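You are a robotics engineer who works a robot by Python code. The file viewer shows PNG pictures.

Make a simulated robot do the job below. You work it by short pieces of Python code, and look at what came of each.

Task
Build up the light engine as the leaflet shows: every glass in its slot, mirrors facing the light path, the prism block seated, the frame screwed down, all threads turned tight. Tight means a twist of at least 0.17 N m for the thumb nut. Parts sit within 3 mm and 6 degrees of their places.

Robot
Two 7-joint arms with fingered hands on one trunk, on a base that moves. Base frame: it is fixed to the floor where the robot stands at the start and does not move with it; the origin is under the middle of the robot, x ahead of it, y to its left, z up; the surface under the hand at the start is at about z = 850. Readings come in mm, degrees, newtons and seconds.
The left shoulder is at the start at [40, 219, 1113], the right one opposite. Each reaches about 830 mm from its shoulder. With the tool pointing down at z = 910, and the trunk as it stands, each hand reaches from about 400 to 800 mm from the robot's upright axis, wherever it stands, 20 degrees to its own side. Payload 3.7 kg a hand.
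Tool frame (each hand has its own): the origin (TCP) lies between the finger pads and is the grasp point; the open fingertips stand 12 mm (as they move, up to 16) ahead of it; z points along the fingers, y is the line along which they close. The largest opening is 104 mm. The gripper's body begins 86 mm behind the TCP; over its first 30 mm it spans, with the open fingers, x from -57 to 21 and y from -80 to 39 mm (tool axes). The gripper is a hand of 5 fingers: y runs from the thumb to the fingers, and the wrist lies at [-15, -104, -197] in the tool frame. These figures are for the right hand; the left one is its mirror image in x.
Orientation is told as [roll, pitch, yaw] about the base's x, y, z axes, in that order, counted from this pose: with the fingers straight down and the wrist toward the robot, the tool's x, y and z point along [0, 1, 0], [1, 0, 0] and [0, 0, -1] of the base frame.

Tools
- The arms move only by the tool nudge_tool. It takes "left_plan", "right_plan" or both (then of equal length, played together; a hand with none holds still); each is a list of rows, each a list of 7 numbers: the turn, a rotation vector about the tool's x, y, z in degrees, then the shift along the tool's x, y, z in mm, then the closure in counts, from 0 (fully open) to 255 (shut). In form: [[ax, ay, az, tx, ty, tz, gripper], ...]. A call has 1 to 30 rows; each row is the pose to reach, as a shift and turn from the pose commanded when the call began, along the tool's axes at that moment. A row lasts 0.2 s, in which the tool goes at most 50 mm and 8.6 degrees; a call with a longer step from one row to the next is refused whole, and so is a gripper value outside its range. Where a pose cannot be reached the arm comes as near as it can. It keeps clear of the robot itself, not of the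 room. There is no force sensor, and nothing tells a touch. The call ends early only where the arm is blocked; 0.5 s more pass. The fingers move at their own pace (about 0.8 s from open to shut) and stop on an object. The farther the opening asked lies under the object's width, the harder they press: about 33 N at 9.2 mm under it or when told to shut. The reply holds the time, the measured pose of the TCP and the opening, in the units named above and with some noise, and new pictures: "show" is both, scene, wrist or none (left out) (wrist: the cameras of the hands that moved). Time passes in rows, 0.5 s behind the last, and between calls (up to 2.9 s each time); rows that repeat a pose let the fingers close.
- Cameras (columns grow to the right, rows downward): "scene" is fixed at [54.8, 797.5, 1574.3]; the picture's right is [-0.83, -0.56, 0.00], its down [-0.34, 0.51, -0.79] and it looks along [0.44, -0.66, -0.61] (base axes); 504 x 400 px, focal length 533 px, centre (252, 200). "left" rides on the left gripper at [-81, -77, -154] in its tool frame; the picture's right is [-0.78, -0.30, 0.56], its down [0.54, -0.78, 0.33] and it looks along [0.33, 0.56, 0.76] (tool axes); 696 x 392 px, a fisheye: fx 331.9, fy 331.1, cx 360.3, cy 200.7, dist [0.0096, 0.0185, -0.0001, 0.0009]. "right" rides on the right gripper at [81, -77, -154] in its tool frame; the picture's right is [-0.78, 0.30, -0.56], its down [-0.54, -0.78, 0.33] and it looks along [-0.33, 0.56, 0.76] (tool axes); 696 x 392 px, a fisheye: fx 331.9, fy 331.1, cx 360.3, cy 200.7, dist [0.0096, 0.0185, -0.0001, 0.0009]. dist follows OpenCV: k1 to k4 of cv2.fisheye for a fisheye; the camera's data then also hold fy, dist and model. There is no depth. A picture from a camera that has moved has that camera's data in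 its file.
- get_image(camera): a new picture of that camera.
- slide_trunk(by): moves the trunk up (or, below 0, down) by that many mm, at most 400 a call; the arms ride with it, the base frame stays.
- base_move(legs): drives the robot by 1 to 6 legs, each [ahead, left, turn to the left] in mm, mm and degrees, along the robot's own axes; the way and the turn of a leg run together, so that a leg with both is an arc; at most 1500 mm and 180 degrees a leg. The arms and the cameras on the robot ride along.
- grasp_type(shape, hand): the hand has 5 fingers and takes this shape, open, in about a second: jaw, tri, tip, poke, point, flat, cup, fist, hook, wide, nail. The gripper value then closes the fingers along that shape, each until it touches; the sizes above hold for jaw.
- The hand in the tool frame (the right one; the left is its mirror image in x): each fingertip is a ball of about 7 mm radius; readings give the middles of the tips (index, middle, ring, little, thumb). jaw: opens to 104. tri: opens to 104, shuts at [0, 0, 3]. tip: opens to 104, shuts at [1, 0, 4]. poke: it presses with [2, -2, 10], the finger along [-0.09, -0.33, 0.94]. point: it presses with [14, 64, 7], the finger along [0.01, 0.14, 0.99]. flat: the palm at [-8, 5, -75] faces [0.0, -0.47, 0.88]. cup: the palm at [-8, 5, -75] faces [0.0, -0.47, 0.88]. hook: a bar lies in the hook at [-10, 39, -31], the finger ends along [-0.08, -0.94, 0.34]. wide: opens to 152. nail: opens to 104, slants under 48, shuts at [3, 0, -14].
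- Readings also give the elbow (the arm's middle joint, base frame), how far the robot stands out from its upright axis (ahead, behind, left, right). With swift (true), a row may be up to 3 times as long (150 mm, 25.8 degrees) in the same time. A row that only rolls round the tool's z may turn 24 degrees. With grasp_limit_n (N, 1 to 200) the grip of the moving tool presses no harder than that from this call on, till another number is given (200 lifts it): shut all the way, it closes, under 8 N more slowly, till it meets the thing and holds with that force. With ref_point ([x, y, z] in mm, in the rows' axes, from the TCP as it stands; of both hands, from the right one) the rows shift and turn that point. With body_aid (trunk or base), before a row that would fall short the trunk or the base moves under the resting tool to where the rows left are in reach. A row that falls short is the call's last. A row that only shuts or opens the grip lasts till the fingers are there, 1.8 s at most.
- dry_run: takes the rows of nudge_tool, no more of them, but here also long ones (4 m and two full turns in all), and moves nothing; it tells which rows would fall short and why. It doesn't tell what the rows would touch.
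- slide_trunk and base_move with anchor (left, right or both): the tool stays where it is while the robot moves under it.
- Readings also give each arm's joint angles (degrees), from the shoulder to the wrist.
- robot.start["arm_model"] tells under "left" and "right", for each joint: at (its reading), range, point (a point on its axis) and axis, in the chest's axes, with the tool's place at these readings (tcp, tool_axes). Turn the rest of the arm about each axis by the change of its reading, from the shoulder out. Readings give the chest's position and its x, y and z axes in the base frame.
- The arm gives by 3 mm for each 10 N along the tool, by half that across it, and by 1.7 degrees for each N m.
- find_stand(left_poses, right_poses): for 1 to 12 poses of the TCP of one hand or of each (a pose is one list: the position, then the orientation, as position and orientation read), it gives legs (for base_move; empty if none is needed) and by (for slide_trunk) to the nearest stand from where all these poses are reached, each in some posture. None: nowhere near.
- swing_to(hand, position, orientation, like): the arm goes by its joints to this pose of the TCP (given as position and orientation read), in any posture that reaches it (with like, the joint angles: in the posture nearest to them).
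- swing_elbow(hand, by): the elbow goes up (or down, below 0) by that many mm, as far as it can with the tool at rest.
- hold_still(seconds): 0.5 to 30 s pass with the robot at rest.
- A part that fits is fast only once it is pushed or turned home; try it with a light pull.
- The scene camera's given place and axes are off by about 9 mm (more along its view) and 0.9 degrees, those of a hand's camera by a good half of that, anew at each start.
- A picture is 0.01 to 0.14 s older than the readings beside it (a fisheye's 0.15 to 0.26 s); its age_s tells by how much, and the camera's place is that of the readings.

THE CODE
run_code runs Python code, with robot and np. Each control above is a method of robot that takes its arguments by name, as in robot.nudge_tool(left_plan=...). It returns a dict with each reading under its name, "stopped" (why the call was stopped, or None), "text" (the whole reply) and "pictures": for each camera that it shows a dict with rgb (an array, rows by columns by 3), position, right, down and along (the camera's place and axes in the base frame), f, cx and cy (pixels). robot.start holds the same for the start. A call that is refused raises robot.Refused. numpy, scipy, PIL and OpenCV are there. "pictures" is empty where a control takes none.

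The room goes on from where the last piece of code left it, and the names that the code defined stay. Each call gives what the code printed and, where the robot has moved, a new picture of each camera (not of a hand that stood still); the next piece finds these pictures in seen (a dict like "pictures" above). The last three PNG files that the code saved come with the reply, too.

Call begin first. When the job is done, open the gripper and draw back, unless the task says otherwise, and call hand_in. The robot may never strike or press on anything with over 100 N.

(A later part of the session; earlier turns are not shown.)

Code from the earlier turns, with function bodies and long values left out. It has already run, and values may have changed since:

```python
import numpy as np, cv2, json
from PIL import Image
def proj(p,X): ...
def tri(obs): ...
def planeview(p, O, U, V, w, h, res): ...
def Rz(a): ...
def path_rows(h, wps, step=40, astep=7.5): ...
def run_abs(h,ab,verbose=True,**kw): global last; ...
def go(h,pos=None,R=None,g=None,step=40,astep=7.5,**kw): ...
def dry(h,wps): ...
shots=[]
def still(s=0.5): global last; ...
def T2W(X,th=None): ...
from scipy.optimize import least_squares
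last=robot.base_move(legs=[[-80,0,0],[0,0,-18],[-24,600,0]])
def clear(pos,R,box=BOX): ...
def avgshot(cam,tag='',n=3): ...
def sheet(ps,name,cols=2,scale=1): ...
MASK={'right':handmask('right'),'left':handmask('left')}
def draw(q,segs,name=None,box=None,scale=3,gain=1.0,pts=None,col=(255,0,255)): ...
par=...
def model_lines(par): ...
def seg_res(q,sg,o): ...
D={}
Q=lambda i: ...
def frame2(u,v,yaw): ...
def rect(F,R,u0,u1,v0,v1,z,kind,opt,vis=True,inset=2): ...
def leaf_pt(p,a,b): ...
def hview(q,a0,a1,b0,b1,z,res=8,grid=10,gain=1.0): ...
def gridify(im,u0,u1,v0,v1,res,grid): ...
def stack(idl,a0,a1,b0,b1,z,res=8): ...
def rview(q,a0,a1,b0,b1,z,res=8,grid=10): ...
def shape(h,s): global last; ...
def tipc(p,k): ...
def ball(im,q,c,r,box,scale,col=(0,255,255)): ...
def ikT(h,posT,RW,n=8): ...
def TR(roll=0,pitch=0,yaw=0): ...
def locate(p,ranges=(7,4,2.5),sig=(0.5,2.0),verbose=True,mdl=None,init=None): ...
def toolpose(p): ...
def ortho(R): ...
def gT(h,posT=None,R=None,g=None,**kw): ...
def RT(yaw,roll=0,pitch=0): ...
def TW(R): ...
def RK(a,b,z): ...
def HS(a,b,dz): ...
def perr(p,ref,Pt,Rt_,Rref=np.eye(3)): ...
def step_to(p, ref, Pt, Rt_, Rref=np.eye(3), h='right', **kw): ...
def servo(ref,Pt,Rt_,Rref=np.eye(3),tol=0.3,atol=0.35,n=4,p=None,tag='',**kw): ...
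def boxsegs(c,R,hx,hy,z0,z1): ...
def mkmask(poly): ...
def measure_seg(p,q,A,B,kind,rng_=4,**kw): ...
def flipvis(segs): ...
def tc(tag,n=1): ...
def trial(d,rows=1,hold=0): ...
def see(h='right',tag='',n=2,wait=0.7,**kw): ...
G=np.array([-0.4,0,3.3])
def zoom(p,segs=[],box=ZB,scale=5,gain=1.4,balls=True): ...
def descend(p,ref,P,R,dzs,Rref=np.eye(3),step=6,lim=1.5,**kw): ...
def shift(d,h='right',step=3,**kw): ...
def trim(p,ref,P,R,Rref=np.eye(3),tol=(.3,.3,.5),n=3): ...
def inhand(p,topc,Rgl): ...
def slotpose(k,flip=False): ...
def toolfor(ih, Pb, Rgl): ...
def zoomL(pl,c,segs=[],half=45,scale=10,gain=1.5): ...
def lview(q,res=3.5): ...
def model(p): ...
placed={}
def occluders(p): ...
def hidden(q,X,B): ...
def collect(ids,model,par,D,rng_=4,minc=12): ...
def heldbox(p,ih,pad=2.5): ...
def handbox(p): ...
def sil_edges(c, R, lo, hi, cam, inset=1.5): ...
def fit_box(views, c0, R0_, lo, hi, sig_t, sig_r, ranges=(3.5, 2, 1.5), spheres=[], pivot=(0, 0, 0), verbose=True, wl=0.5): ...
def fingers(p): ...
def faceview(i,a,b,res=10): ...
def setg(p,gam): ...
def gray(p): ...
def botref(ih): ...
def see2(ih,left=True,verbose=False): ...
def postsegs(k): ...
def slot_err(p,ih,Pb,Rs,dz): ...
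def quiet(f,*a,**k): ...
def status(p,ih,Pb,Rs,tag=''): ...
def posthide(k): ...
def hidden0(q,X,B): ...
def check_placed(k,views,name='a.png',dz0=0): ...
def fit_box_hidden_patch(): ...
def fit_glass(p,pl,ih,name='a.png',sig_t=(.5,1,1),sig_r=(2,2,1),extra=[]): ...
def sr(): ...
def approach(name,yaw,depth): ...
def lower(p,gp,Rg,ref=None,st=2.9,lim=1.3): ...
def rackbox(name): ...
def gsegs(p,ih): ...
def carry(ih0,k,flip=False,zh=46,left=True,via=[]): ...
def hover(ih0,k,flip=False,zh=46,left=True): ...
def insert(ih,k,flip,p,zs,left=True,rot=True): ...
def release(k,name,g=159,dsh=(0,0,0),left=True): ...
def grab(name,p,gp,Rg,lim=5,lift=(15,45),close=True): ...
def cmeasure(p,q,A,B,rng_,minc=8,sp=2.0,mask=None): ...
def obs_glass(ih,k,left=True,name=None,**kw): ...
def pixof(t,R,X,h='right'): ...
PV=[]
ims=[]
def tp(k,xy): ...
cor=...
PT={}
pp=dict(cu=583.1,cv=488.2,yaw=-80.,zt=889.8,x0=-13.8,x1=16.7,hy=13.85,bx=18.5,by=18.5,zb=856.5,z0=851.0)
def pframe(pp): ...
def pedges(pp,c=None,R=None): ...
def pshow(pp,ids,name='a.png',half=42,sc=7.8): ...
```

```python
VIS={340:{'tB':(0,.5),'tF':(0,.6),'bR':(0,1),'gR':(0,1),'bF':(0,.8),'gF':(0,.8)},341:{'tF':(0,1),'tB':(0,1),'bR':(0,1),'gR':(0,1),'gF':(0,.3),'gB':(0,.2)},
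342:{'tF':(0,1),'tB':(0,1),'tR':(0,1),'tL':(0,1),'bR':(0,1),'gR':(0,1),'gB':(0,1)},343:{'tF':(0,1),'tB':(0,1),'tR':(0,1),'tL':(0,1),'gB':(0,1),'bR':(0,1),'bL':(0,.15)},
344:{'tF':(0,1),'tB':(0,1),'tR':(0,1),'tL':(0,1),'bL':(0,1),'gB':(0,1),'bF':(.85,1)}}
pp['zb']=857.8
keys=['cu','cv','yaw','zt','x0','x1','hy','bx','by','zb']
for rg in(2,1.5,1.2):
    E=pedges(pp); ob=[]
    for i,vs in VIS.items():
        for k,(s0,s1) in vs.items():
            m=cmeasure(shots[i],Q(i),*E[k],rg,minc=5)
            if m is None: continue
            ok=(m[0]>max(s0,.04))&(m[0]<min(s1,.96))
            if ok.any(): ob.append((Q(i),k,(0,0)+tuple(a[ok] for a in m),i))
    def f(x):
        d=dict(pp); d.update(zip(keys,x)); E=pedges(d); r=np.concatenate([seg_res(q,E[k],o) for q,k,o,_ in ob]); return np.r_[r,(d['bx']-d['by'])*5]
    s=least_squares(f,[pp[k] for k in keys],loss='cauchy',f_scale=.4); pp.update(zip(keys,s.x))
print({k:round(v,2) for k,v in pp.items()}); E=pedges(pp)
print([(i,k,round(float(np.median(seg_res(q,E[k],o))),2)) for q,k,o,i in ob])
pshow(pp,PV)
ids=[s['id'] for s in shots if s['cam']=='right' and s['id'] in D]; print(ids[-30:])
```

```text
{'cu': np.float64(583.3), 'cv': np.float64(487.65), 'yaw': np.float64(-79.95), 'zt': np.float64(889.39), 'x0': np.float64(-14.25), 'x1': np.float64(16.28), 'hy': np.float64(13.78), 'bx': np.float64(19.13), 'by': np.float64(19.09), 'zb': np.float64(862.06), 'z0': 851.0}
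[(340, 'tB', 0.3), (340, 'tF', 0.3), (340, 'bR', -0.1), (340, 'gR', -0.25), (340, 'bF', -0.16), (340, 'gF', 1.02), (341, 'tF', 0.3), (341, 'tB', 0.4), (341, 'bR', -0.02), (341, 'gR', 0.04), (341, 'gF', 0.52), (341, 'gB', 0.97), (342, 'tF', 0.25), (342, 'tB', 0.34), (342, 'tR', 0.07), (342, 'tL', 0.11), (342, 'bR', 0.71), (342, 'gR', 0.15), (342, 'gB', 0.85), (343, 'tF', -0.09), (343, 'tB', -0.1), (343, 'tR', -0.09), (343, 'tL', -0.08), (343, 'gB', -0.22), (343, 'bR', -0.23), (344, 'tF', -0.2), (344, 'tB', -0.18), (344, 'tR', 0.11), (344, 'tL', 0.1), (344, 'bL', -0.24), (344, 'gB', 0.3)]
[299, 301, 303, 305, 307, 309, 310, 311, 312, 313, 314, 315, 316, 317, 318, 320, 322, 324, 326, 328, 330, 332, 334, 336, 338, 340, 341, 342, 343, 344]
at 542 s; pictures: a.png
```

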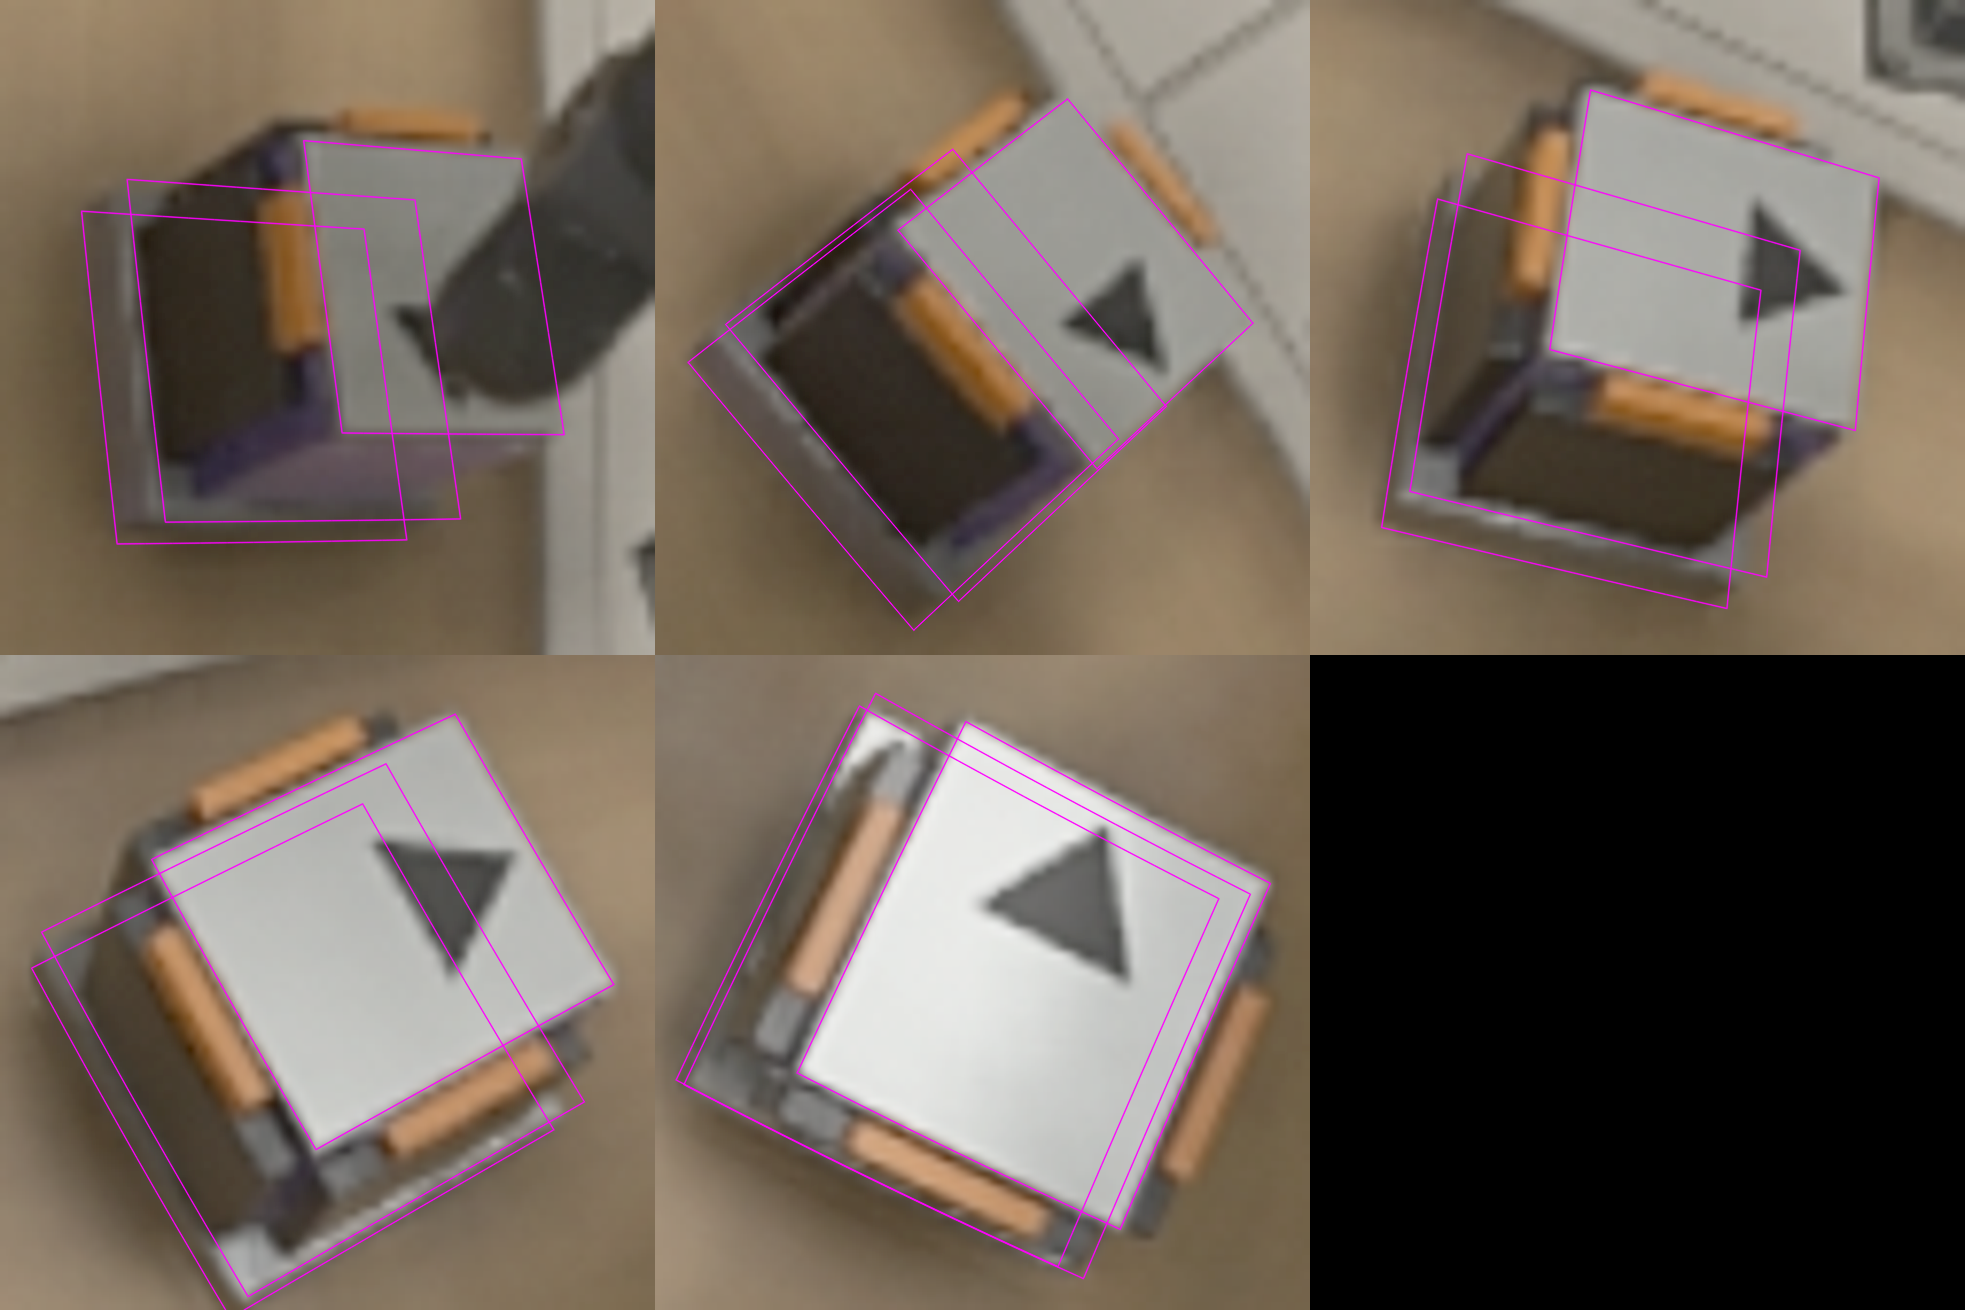

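```python
pp.update(cu=583.25,cv=488.1,yaw=-80.,zt=889.5,x0=-13.8,x1=16.7,hy=13.8,bx=18.4,by=18.4,zb=858.)
X=HS(0,0,4); cand=[]
for i in ids:
    q=Q(i); uv=proj(q,X); d=np.linalg.norm(q['position']-X)
    if 45<uv[0]<650 and 45<uv[1]<347 and d<290 and not MASK['right'][int(uv[1])-30:int(uv[1])+30,int(uv[0])-30:int(uv[0])+30].min()==MASK['right'][10,348]^True: cand.append((i,uv.round(),round(d),(q['position']-X).round()))
for c in cand: print(c)
```

```text
(8, array([238., 256.]), 268, array([-54.,  58., 256.]))
(9, array([191., 276.]), 239, array([-38.,  -9., 236.]))
(10, array([155., 286.]), 242, array([  4., -24., 241.]))
(11, array([156., 178.]), 261, array([ 49., -90., 240.]))
(12, array([192., 265.]), 262, array([-144.,  -52.,  213.]))
(13, array([185., 250.]), 260, array([-134.,   35.,  220.]))
(26, array([235., 296.]), 280, array([-47.,  45., 272.]))
(28, array([256., 300.]), 257, array([-67., -30., 246.]))
(189, array([369.,  98.]), 290, array([ -49., -224.,  178.]))
(190, array([369.,  97.]), 290, array([ -49., -224.,  178.]))
(222, array([205., 314.]), 263, array([-34.,   3., 261.]))
(223, array([212., 307.]), 228, array([-35.,  -0., 225.]))
(225, array([218., 308.]), 206, array([-41.,  -4., 202.]))
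(227, array([218., 310.]), 202, array([-39.,  -3., 198.]))
(229, array([220., 307.]), 201, array([-41.,  -4., 197.]))
(231, array([221., 307.]), 198, array([-41.,  -4., 194.]))
(233, array([221., 308.]), 196, array([-40.,  -3., 191.]))
(235, array([223., 307.]), 190, array([-41.,  -3., 186.]))
(237, array([225., 306.]), 184, array([-40.,  -3., 180.]))
(239, array([226., 306.]), 181, array([-40.,  -3., 177.]))
(241, array([215., 309.]), 217, array([-41.,  -4., 213.]))
(252, array([185., 246.]), 267, array([-35., -48., 260.]))
(253, array([190., 230.]), 232, array([-36., -51., 224.]))
(255, array([191., 220.]), 211, array([-39., -51., 201.]))
(257, array([195., 219.]), 208, array([-41., -50., 197.]))
(259, array([194., 217.]), 206, array([-41., -51., 195.]))
(261, array([194., 216.]), 204, array([-40., -51., 193.]))
(263, array([195., 213.]), 201, array([-41., -52., 190.]))
(265, array([197., 210.]), 197, array([-42., -52., 185.]))
(267, array([199., 207.]), 192, array([-42., -52., 180.]))
(269, array([201., 205.]), 188, array([-42., -52., 175.]))
(271, array([191., 221.]), 223, array([-42., -53., 212.]))
(281, array([130., 331.]), 262, array([  2., -23., 261.]))
(283, array([240., 301.]), 268, array([  3.,  64., 260.]))
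(285, array([252., 293.]), 213, array([ -0.,  63., 204.]))
(287, array([252., 295.]), 210, array([  1.,  62., 201.]))
(289, array([256., 294.]), 208, array([  1.,  64., 198.]))
(291, array([255., 294.]), 208, array([  1.,  64., 198.]))
(293, array([255., 291.]), 207, array([ -1.,  64., 197.]))
(295, array([254., 293.]), 207, array([  0.,  63., 197.]))
(297, array([256., 292.]), 205, array([ -0.,  63., 195.]))
(299, array([256., 292.]), 203, array([ -1.,  63., 193.]))
(301, array([258., 291.]), 198, array([ -1.,  62., 188.]))
(303, array([261., 291.]), 193, array([ -0.,  62., 182.]))
(305, array([263., 291.]), 191, array([  0.,  63., 180.]))
(307, array([245., 295.]), 225, array([ -0.,  63., 217.]))
(340, array([148., 113.]), 278, array([  44., -146.,  233.]))
(341, array([ 79., 234.]), 246, array([ 21., -75., 233.]))
at 542 s; pictures: none, as the robot has not moved
```

```python
ims=[hview(Q(i),-32,32,-32,32,par['zf']+8,10,10,1.8) for i in(9,10,239,269,305,13)]
sheet(ims,'a.png',3)
ims=[hview(Q(i),-32,32,-32,32,par['zf'],10,10,1.8) for i in(9,10,239,269,305,13)]
sheet(ims,'b.png',3)
```

```text
at 542 s; pictures: a.png, b.png
```

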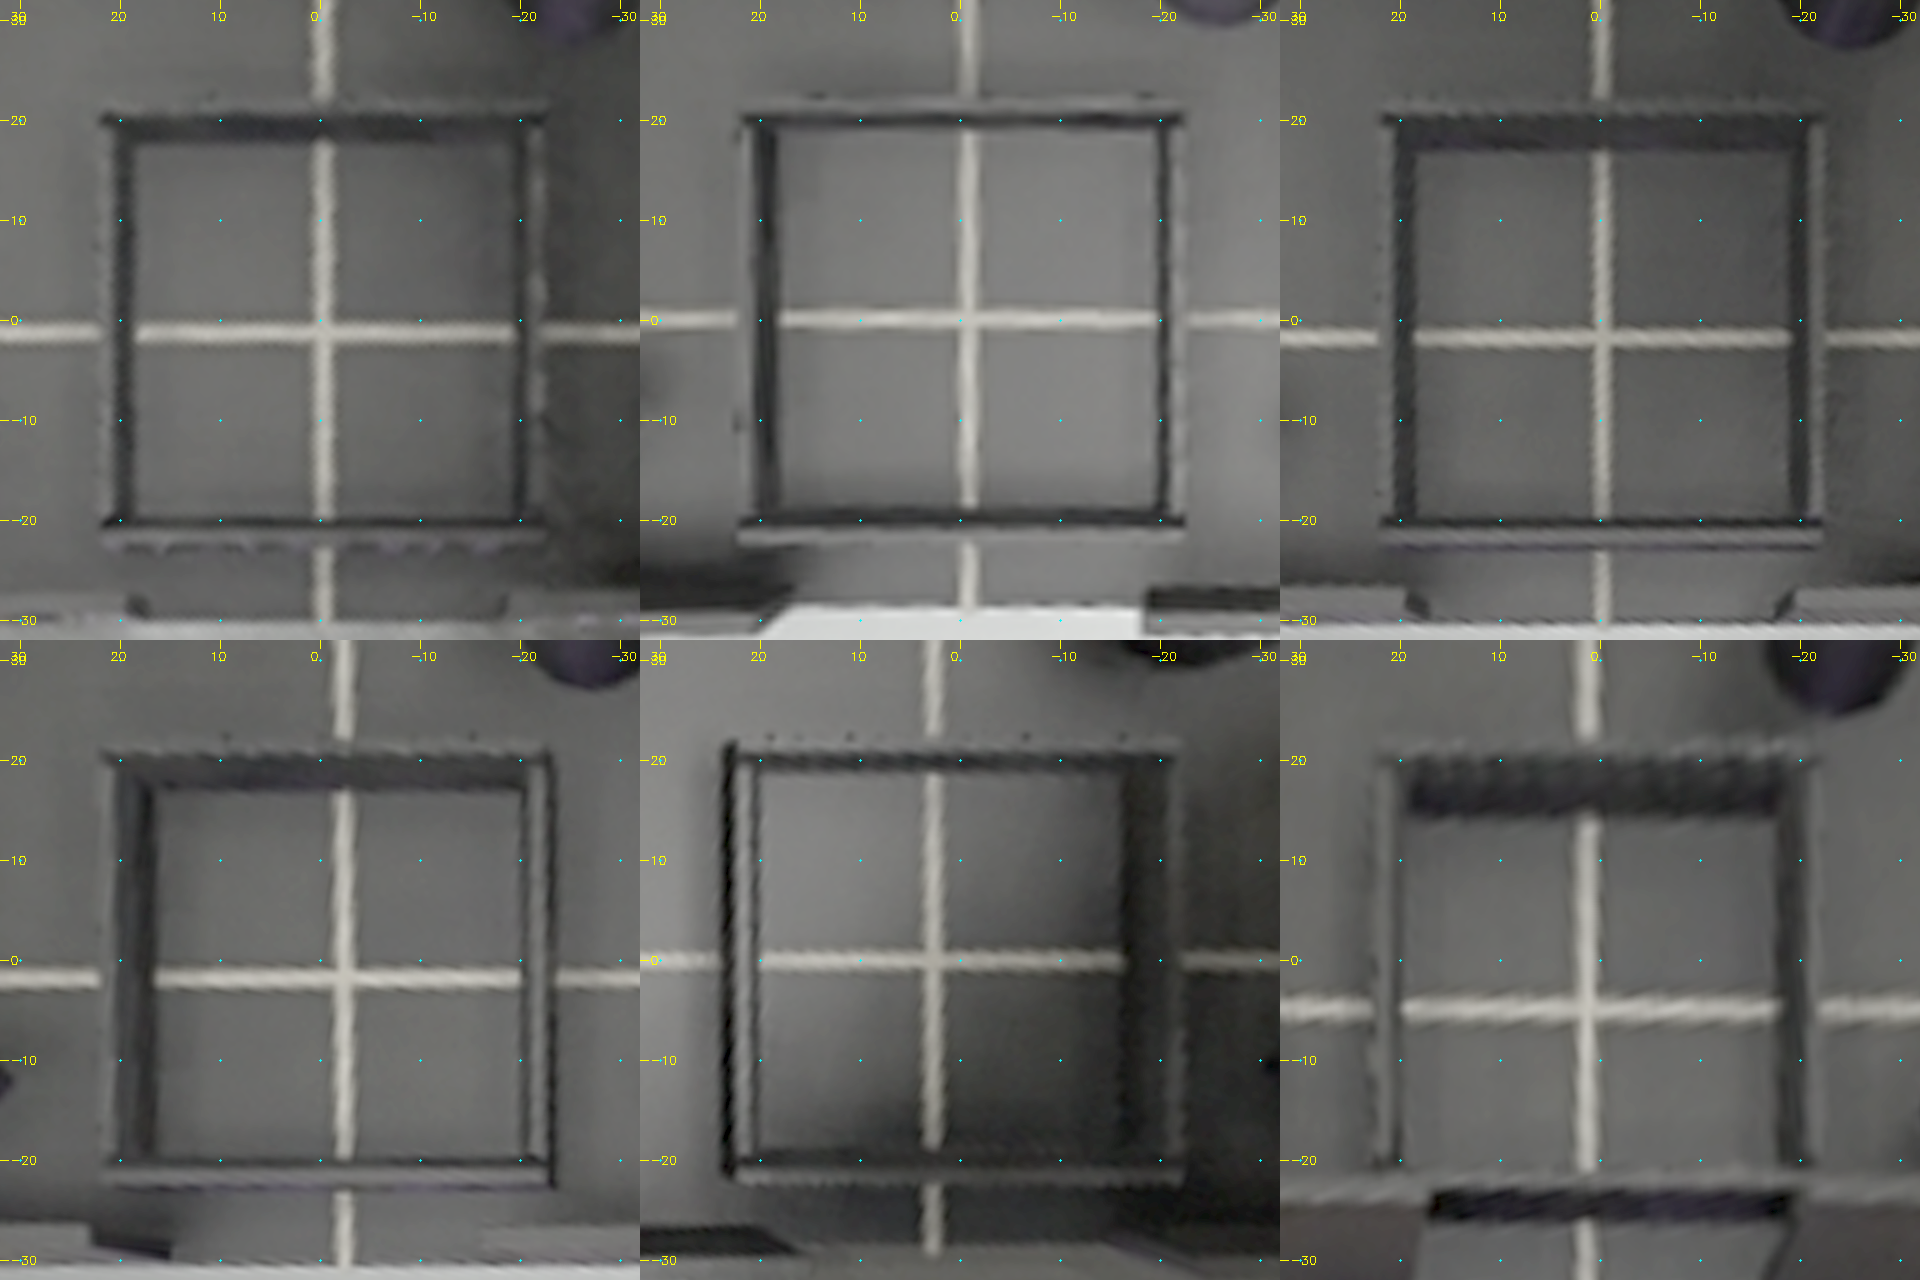

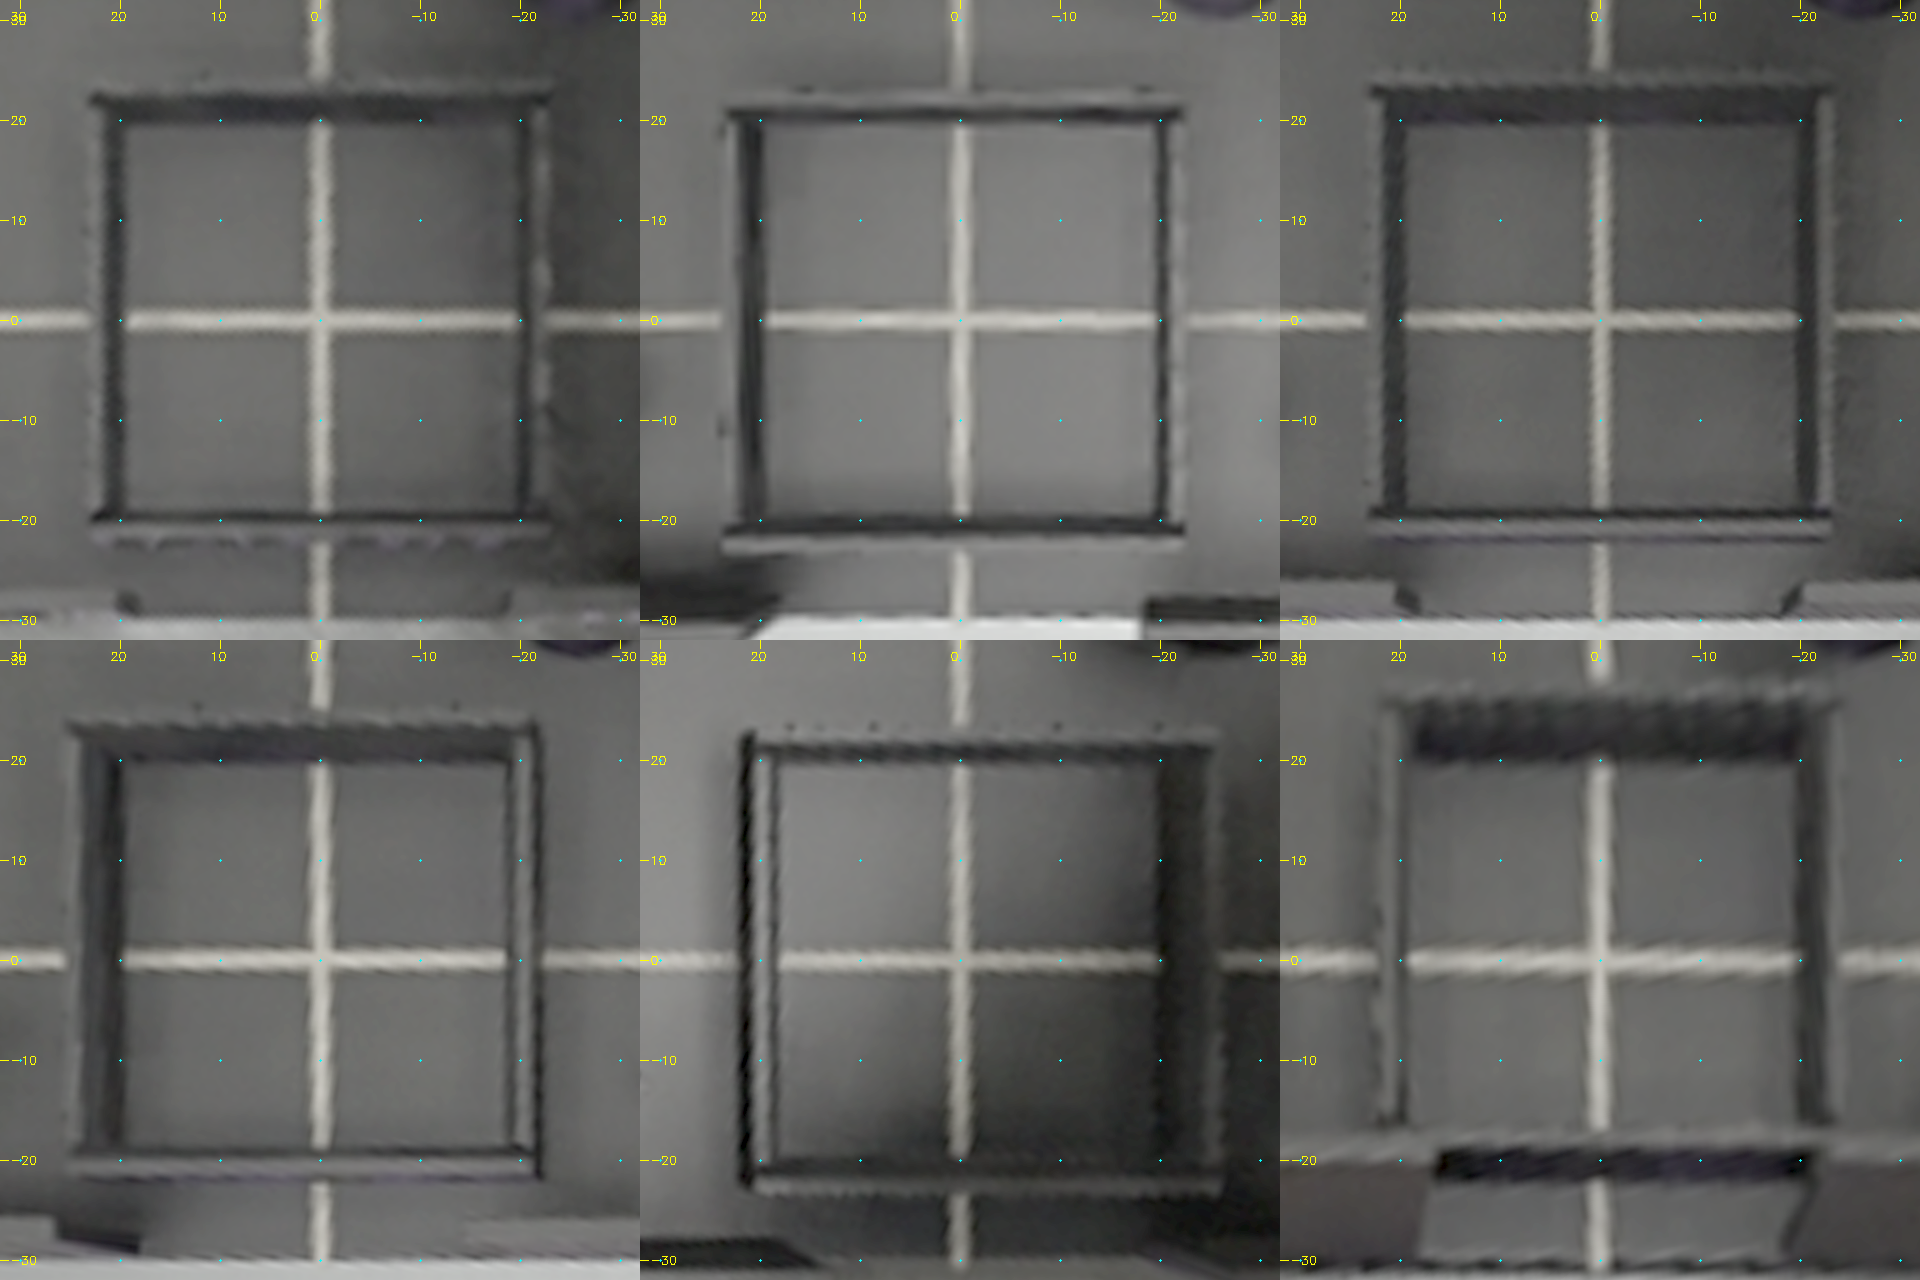

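```python
PH=pp['zt']-851.0; print(PH)
gp=np.array([pp['cu'],pp['cv'],pp['zt']-12]); Rg=RT(10)
print(dry('right',[(T2W([520,440,970]),TR(0,0,-40)),(T2W([540,480,970]),TW(Rg)),(T2W(gp+[0,0,50]),TW(Rg)),(T2W(gp+[0,0,3]),TW(Rg)),(T2W(gp+[-20,0,90]),TW(Rg)),(T2W(HS(0,0,110)),TR(0,0,-90)),(T2W(HS(0,0,30)),TR(0,0,-90))]))
for s in ikT('right',HS(0,0,30),TR(0,0,-90)): print(s)
print(robot.start['arm_model']['right'] if False else [j['range'] for j in robot.start['arm_model']['right']['joints']] if 'joints' in robot.start['arm_model']['right'] else robot.start['arm_model']['right'].keys())
print(clear(T2W(gp+[0,0,3]),TW(Rg)))
```

```text
38.5
every row is in reach
right fingertips at the last pose, as now bent (base frame): [[544.0, 357.0, 884.0], [545.0, 388.0, 936.0], [531.0, 396.0, 944.0], [520.0, 401.0, 950.0], [561.0, 407.0, 885.0]]
(array([  86.36850077,   -6.11433445, -111.71747348,   58.39267497,
         82.80079686, -103.66978838,  155.48161135]), np.float64(11.330211615048185))
dict_keys(['at', 'range', 'point', 'axis', 'slides', 'tcp', 'tool_axes'])
(np.float64(-26.0), np.float64(870.0))
at 542 s; pictures: scene
```

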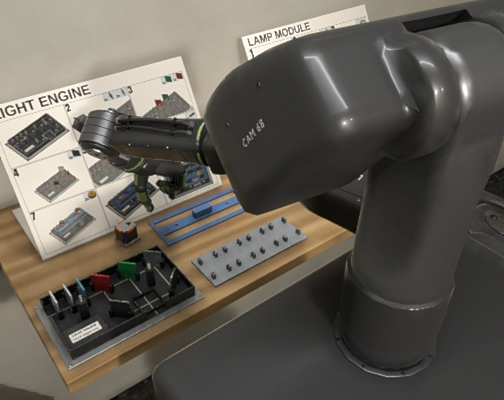

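```python
print(robot.start['arm_model']['right']['range'])
ab=path_rows('right',[(T2W([520,440,970]),TR(0,0,-40),140),(T2W([540,480,970]),TW(Rg),140),(T2W(gp+[0,0,48]),TW(Rg),140,12)],20,6); run_abs('right',ab); print(last['right_joint angles'])
p,pl=see2(None,True); e,an=perr(p,G,gp+[0,0,45],Rg); print(e,an,p['open'],p['tips'])
Image.fromarray(zoom(p,list(pedges(pp).values()))).save('a.png')
q=Q(pl['id']); c=proj(q,gp+[0,0,60]).astype(int); draw(q,[],'b.png',(c[0]-110,c[1]-110,c[0]+110,c[1]+110),4,1.4)
```

```text
[[-66.0, 170.0], [-23.0, 147.0], [-147.0, 147.0], [2.0, 144.0], [-164.0, 164.0], [-115.0, 115.0], [-172.0, 172.0]]
right t 547.1 pos [708.9 276.  925.2] ori [-0.3, 0.2, -8.9] open 45.1 err [ 0.5 -0.7 -0.3] [-0.3  0.2 -0.3]
[86.7, 14.7, -102.9, 54.1, 70.5, -46.7, 42.7]
[1.28904837 1.72903558 0.31168867] [-0.27679304  0.34425612 -0.41002438] 45.1 [[-0.1, 29.7, 4.3], [-8.9, -4.4, -47.3], [-24.2, -7.6, -55.9], [-35.2, -8.7, -61.7], [-0.6, -31.4, 3.0]]
at 548 s; pictures: scene, right, a.png, b.png
```

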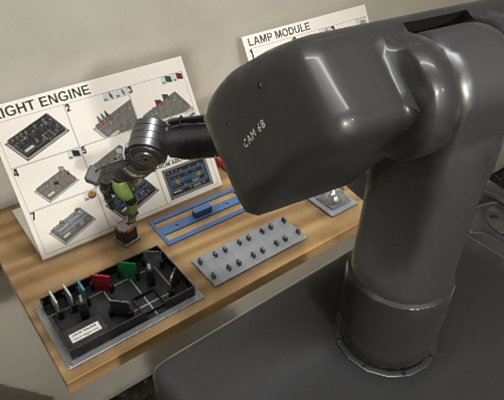

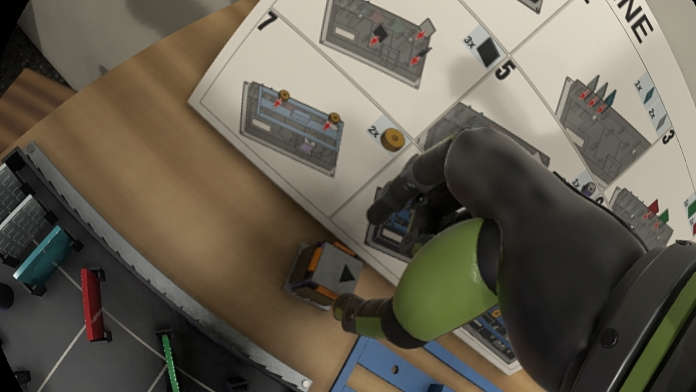

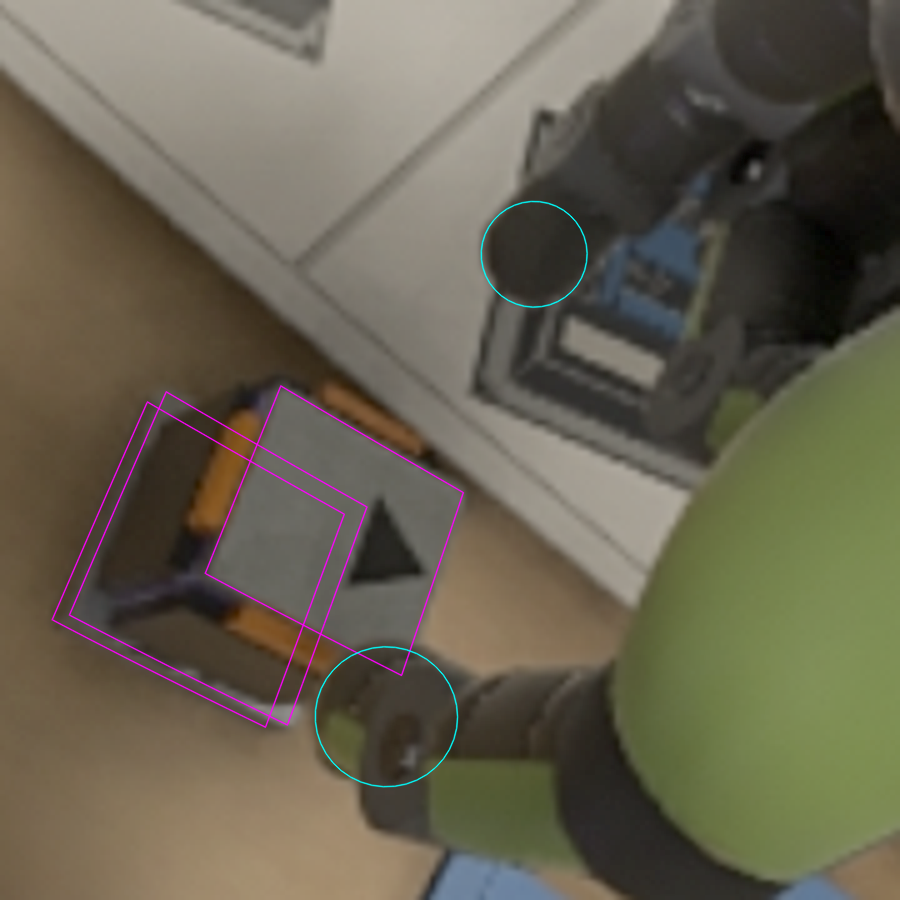

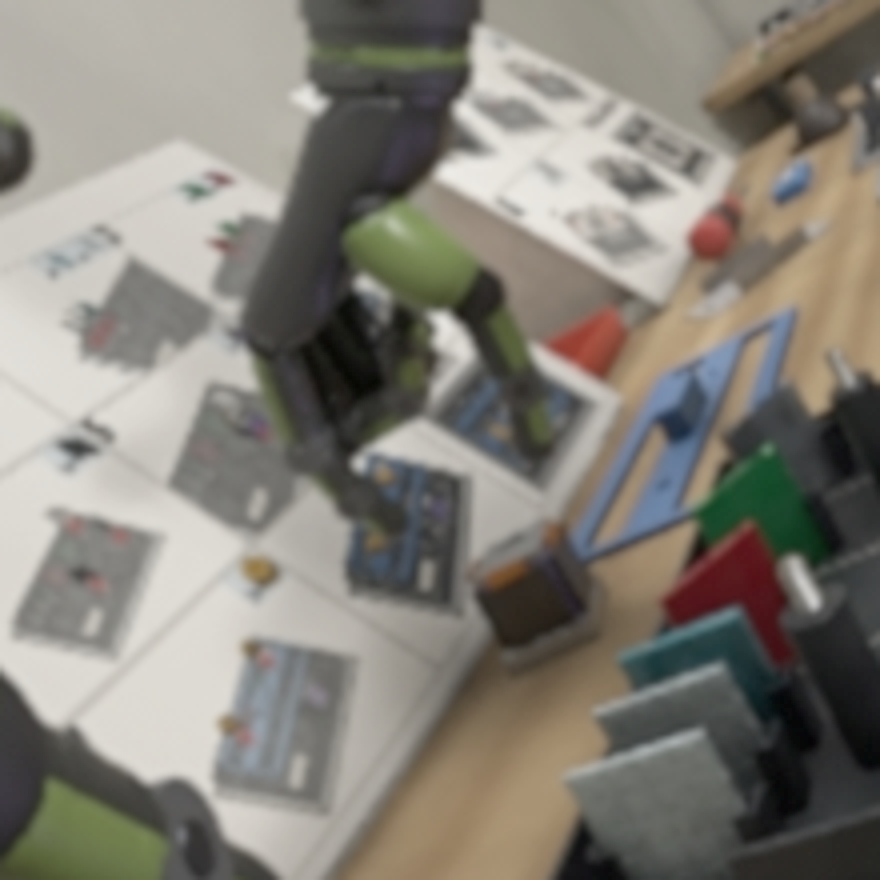

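```python
im=planeview(q,[720,488,1060],[-1,0,0],[0,0,-1],200,220,4).copy()
f=lambda u,z:(int((720-u)*4),int((1060-z)*4))
for dz,col in((0,(255,0,0)),(45,(0,0,255))):
    cv2.line(im,f(621,853+dz),f(621+200*np.tan(np.radians(30)),1053+dz),col,1)
for u in range(520,720,20):
    for z in range(860,1060,20): cv2.drawMarker(im,f(u,z),(0,255,255),0,4,1)
Image.fromarray(im).save('a.png')
```

```text
at 548 s; pictures: a.png
```

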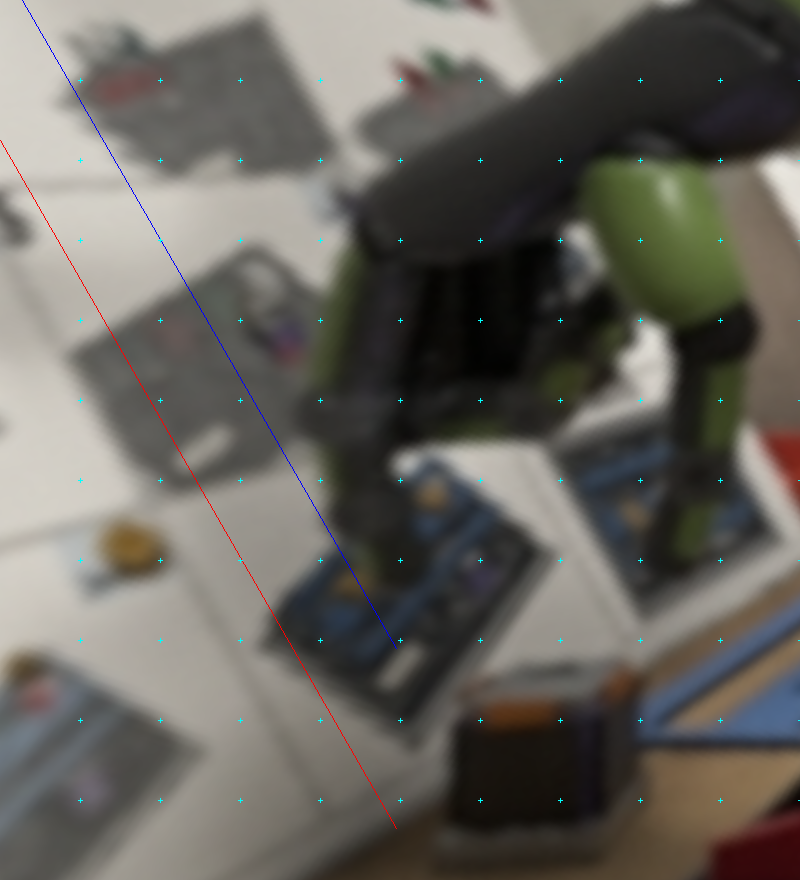

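```python
gp=np.array([pp['cu'],pp['cv'],pp['zt']-11])
go('right',g=149,verbose=False)
p=sr(); step_to(p,G,gp+[-.5,0,26],Rg,step=8); p=sr(); e,an=perr(p,G,gp,Rg); print(e,an,p['open'],p['tips'])
p=lower(p,gp+[-.3,0,0],Rg)
p,pl=see2(None,True)
Image.fromarray(zoom(p,list(pedges(pp).values()))).save('a.png')
q=Q(pl['id']); im=planeview(q,[720,488,1060],[-1,0,0],[0,0,-1],200,220,4).copy(); cv2.line(im,f(621,853),f(621+200*np.tan(np.radians(30)),1053),(255,0,0),1); Image.fromarray(im).save('b.png')
```

```text
[ 0.58132111 -0.43967352 26.72926996] [0.0529949  0.06429614 0.07992947] 44.2 [[-0.3, 29.0, 4.2], [-8.9, -4.4, -47.3], [-24.2, -7.6, -55.9], [-35.2, -8.7, -61.7], [-0.3, -30.0, 3.2]]
 lower 349 [-0.83 -0.37 21.01] [0.04 0.06 0.08]
 lower 350 [ 0.1   0.08 15.23] [ 0.05 -0.02  0.07]
 lower 351 [0.4  0.48 9.88] [ 0.05 -0.24  0.07]
 lower 352 [-0.28 -0.18  3.66] [ 0.08 -0.25  0.07]
 lower 353 [-0.71  0.11 -0.38] [ 0.07 -0.31  0.07]
 lower 354 [ 0.5  -0.28  0.46] [ 0.07 -0.23  0.06]
 lower 355 [-0.    0.1   0.05] [ 0.08 -0.26  0.07]
at 563 s; pictures: scene, right, a.png, b.png
```

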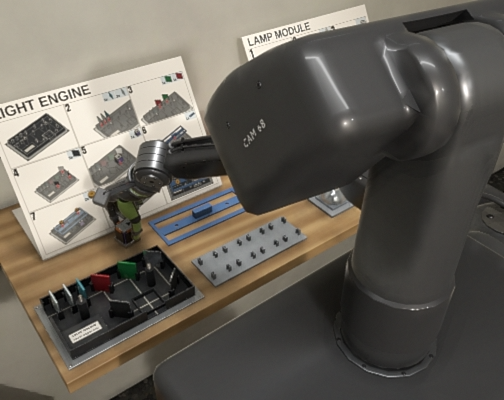

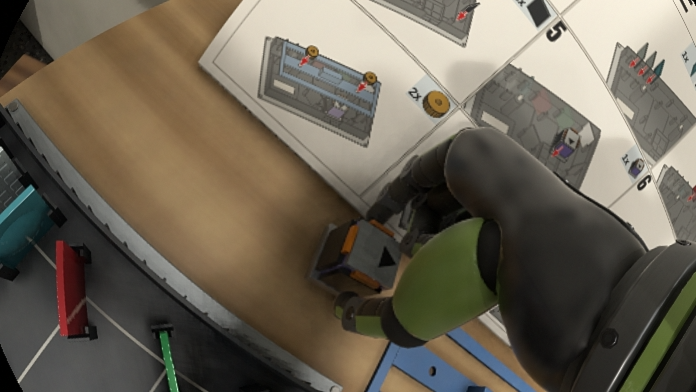

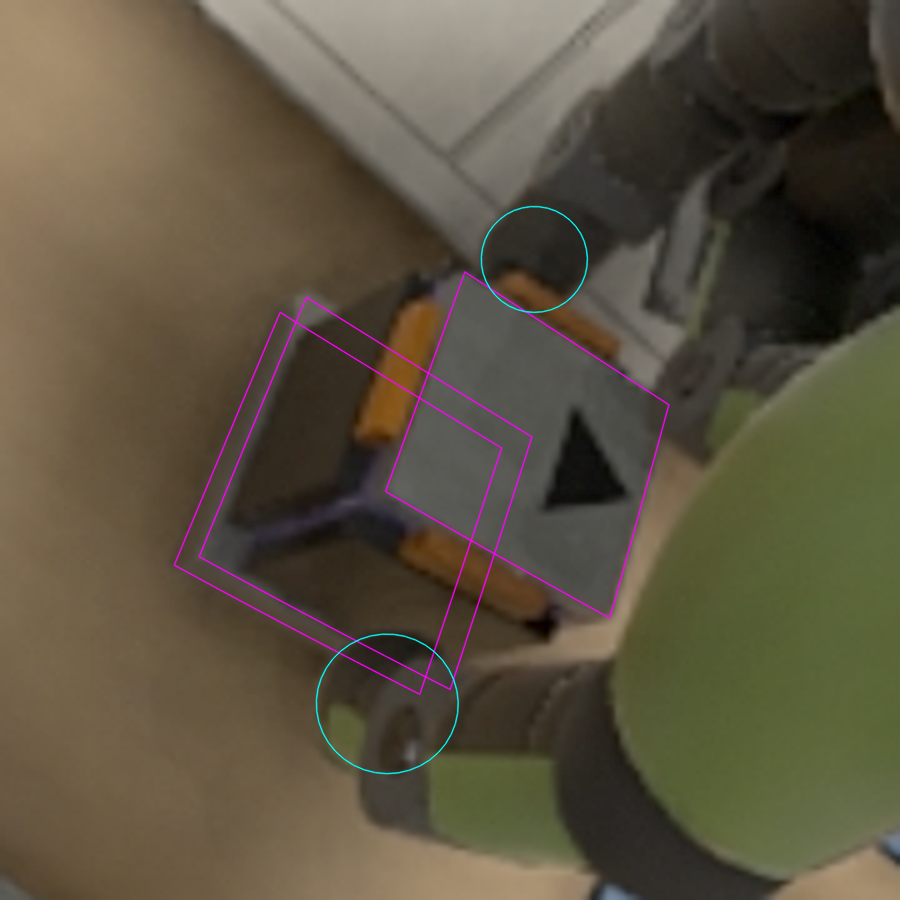

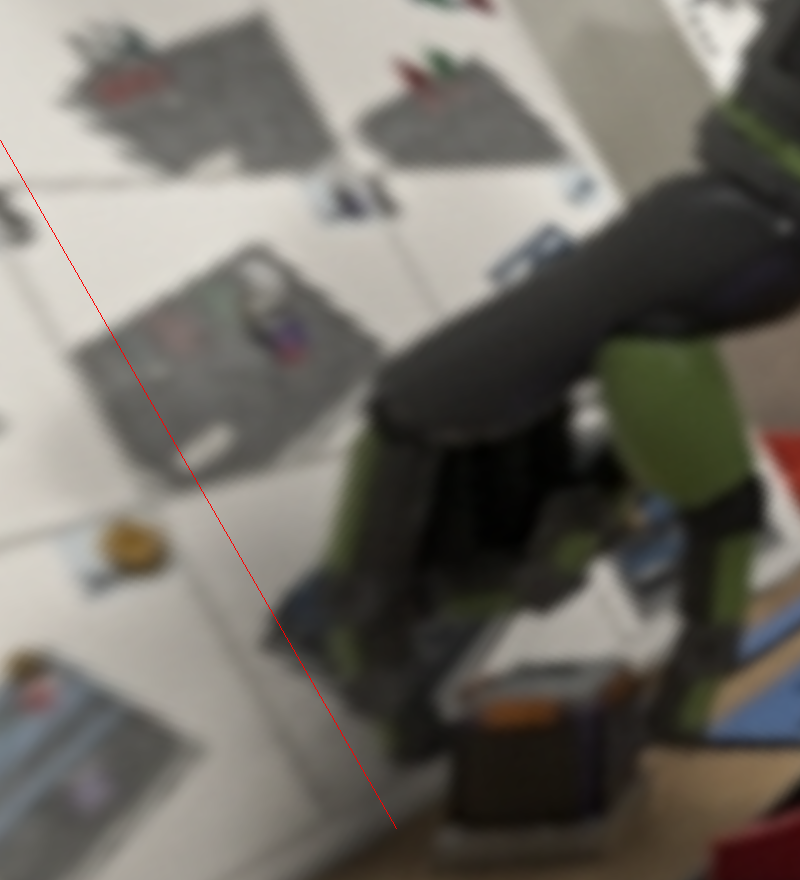

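```python
go('right',g=255,grasp_limit_n=7.5,verbose=False); p=sr(); print(p['open'],p['tips'][0],p['tips'][4])
ihp0=inhand(p,np.array([pp['cu'],pp['cv'],pp['zt']]),Rz(pp['yaw'])); print(ihp0[0].round(2))
def pE(c,R): return pedges(pp,c-R@[0,0,pp['zt']],R)
def phand(p,ih): t,R=p['true']; return t+R@ih[0],R@ih[1]
def pbox(p,ih,pad=2): c,R=phand(p,ih); return (c+R@[0,0,-PH/2],R,np.array([19+pad,19+pad,PH/2+pad]))
def seeP(ih,left=False,boxf=None):
    boxf=boxf or pbox
    still(0.7); p=avgshot('right','',2); p['placed']=list(placed); D[p['id']]=np.zeros(6); p['true']=toolpose(p); b=boxf(p,ih); p['boxes']=b if isinstance(b,list) else [b]
    locate(p,(6,3.5,2.5),verbose=False); p['true']=toolpose(p); pl=None
    if left:
        prev=[s for s in shots if s['cam']=='left' and s['id'] in D][-1]; b=boxf(p,ih)
        pl=avgshot('left','',3); pl['placed']=list(placed); pl['boxes']=(b if isinstance(b,list) else [b])+[handbox(p)]
        locate(pl,(5,3,2.5),(1,5),verbose=False,init=D[prev['id']]*.7)
    return p,pl
pc=p
for k in range(4): shift([0,0,3])
p,pl=seeP(ihp0,True); print(p['open'],p['tips'][0],p['tips'][4])
q=Q(pl['id']); c=proj(q,phand(p,ihp0)[0]-[0,0,19]).astype(int); ZP=(290,195,420,325)
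sheet([zoom(pc,list(pE(*phand(pc,ihp0)).values()),ZP,5,balls=False),zoom(p,list(pE(*phand(p,ihp0)).values()),ZP,5,balls=False),draw(q,list(pE(*phand(p,ihp0)).values()),None,(c[0]-40,c[1]-40,c[0]+40,c[1]+40),8,1.4)],'a.png',3)
```

```text
33.5 [0.3, 20.8, 3.1] [-0.1, -24.5, 2.5]
[-0.44  0.44 -7.92]
33.4 [0.3, 20.8, 3.1] [-0.1, -24.5, 2.5]
at 568 s; pictures: scene, right, a.png
```

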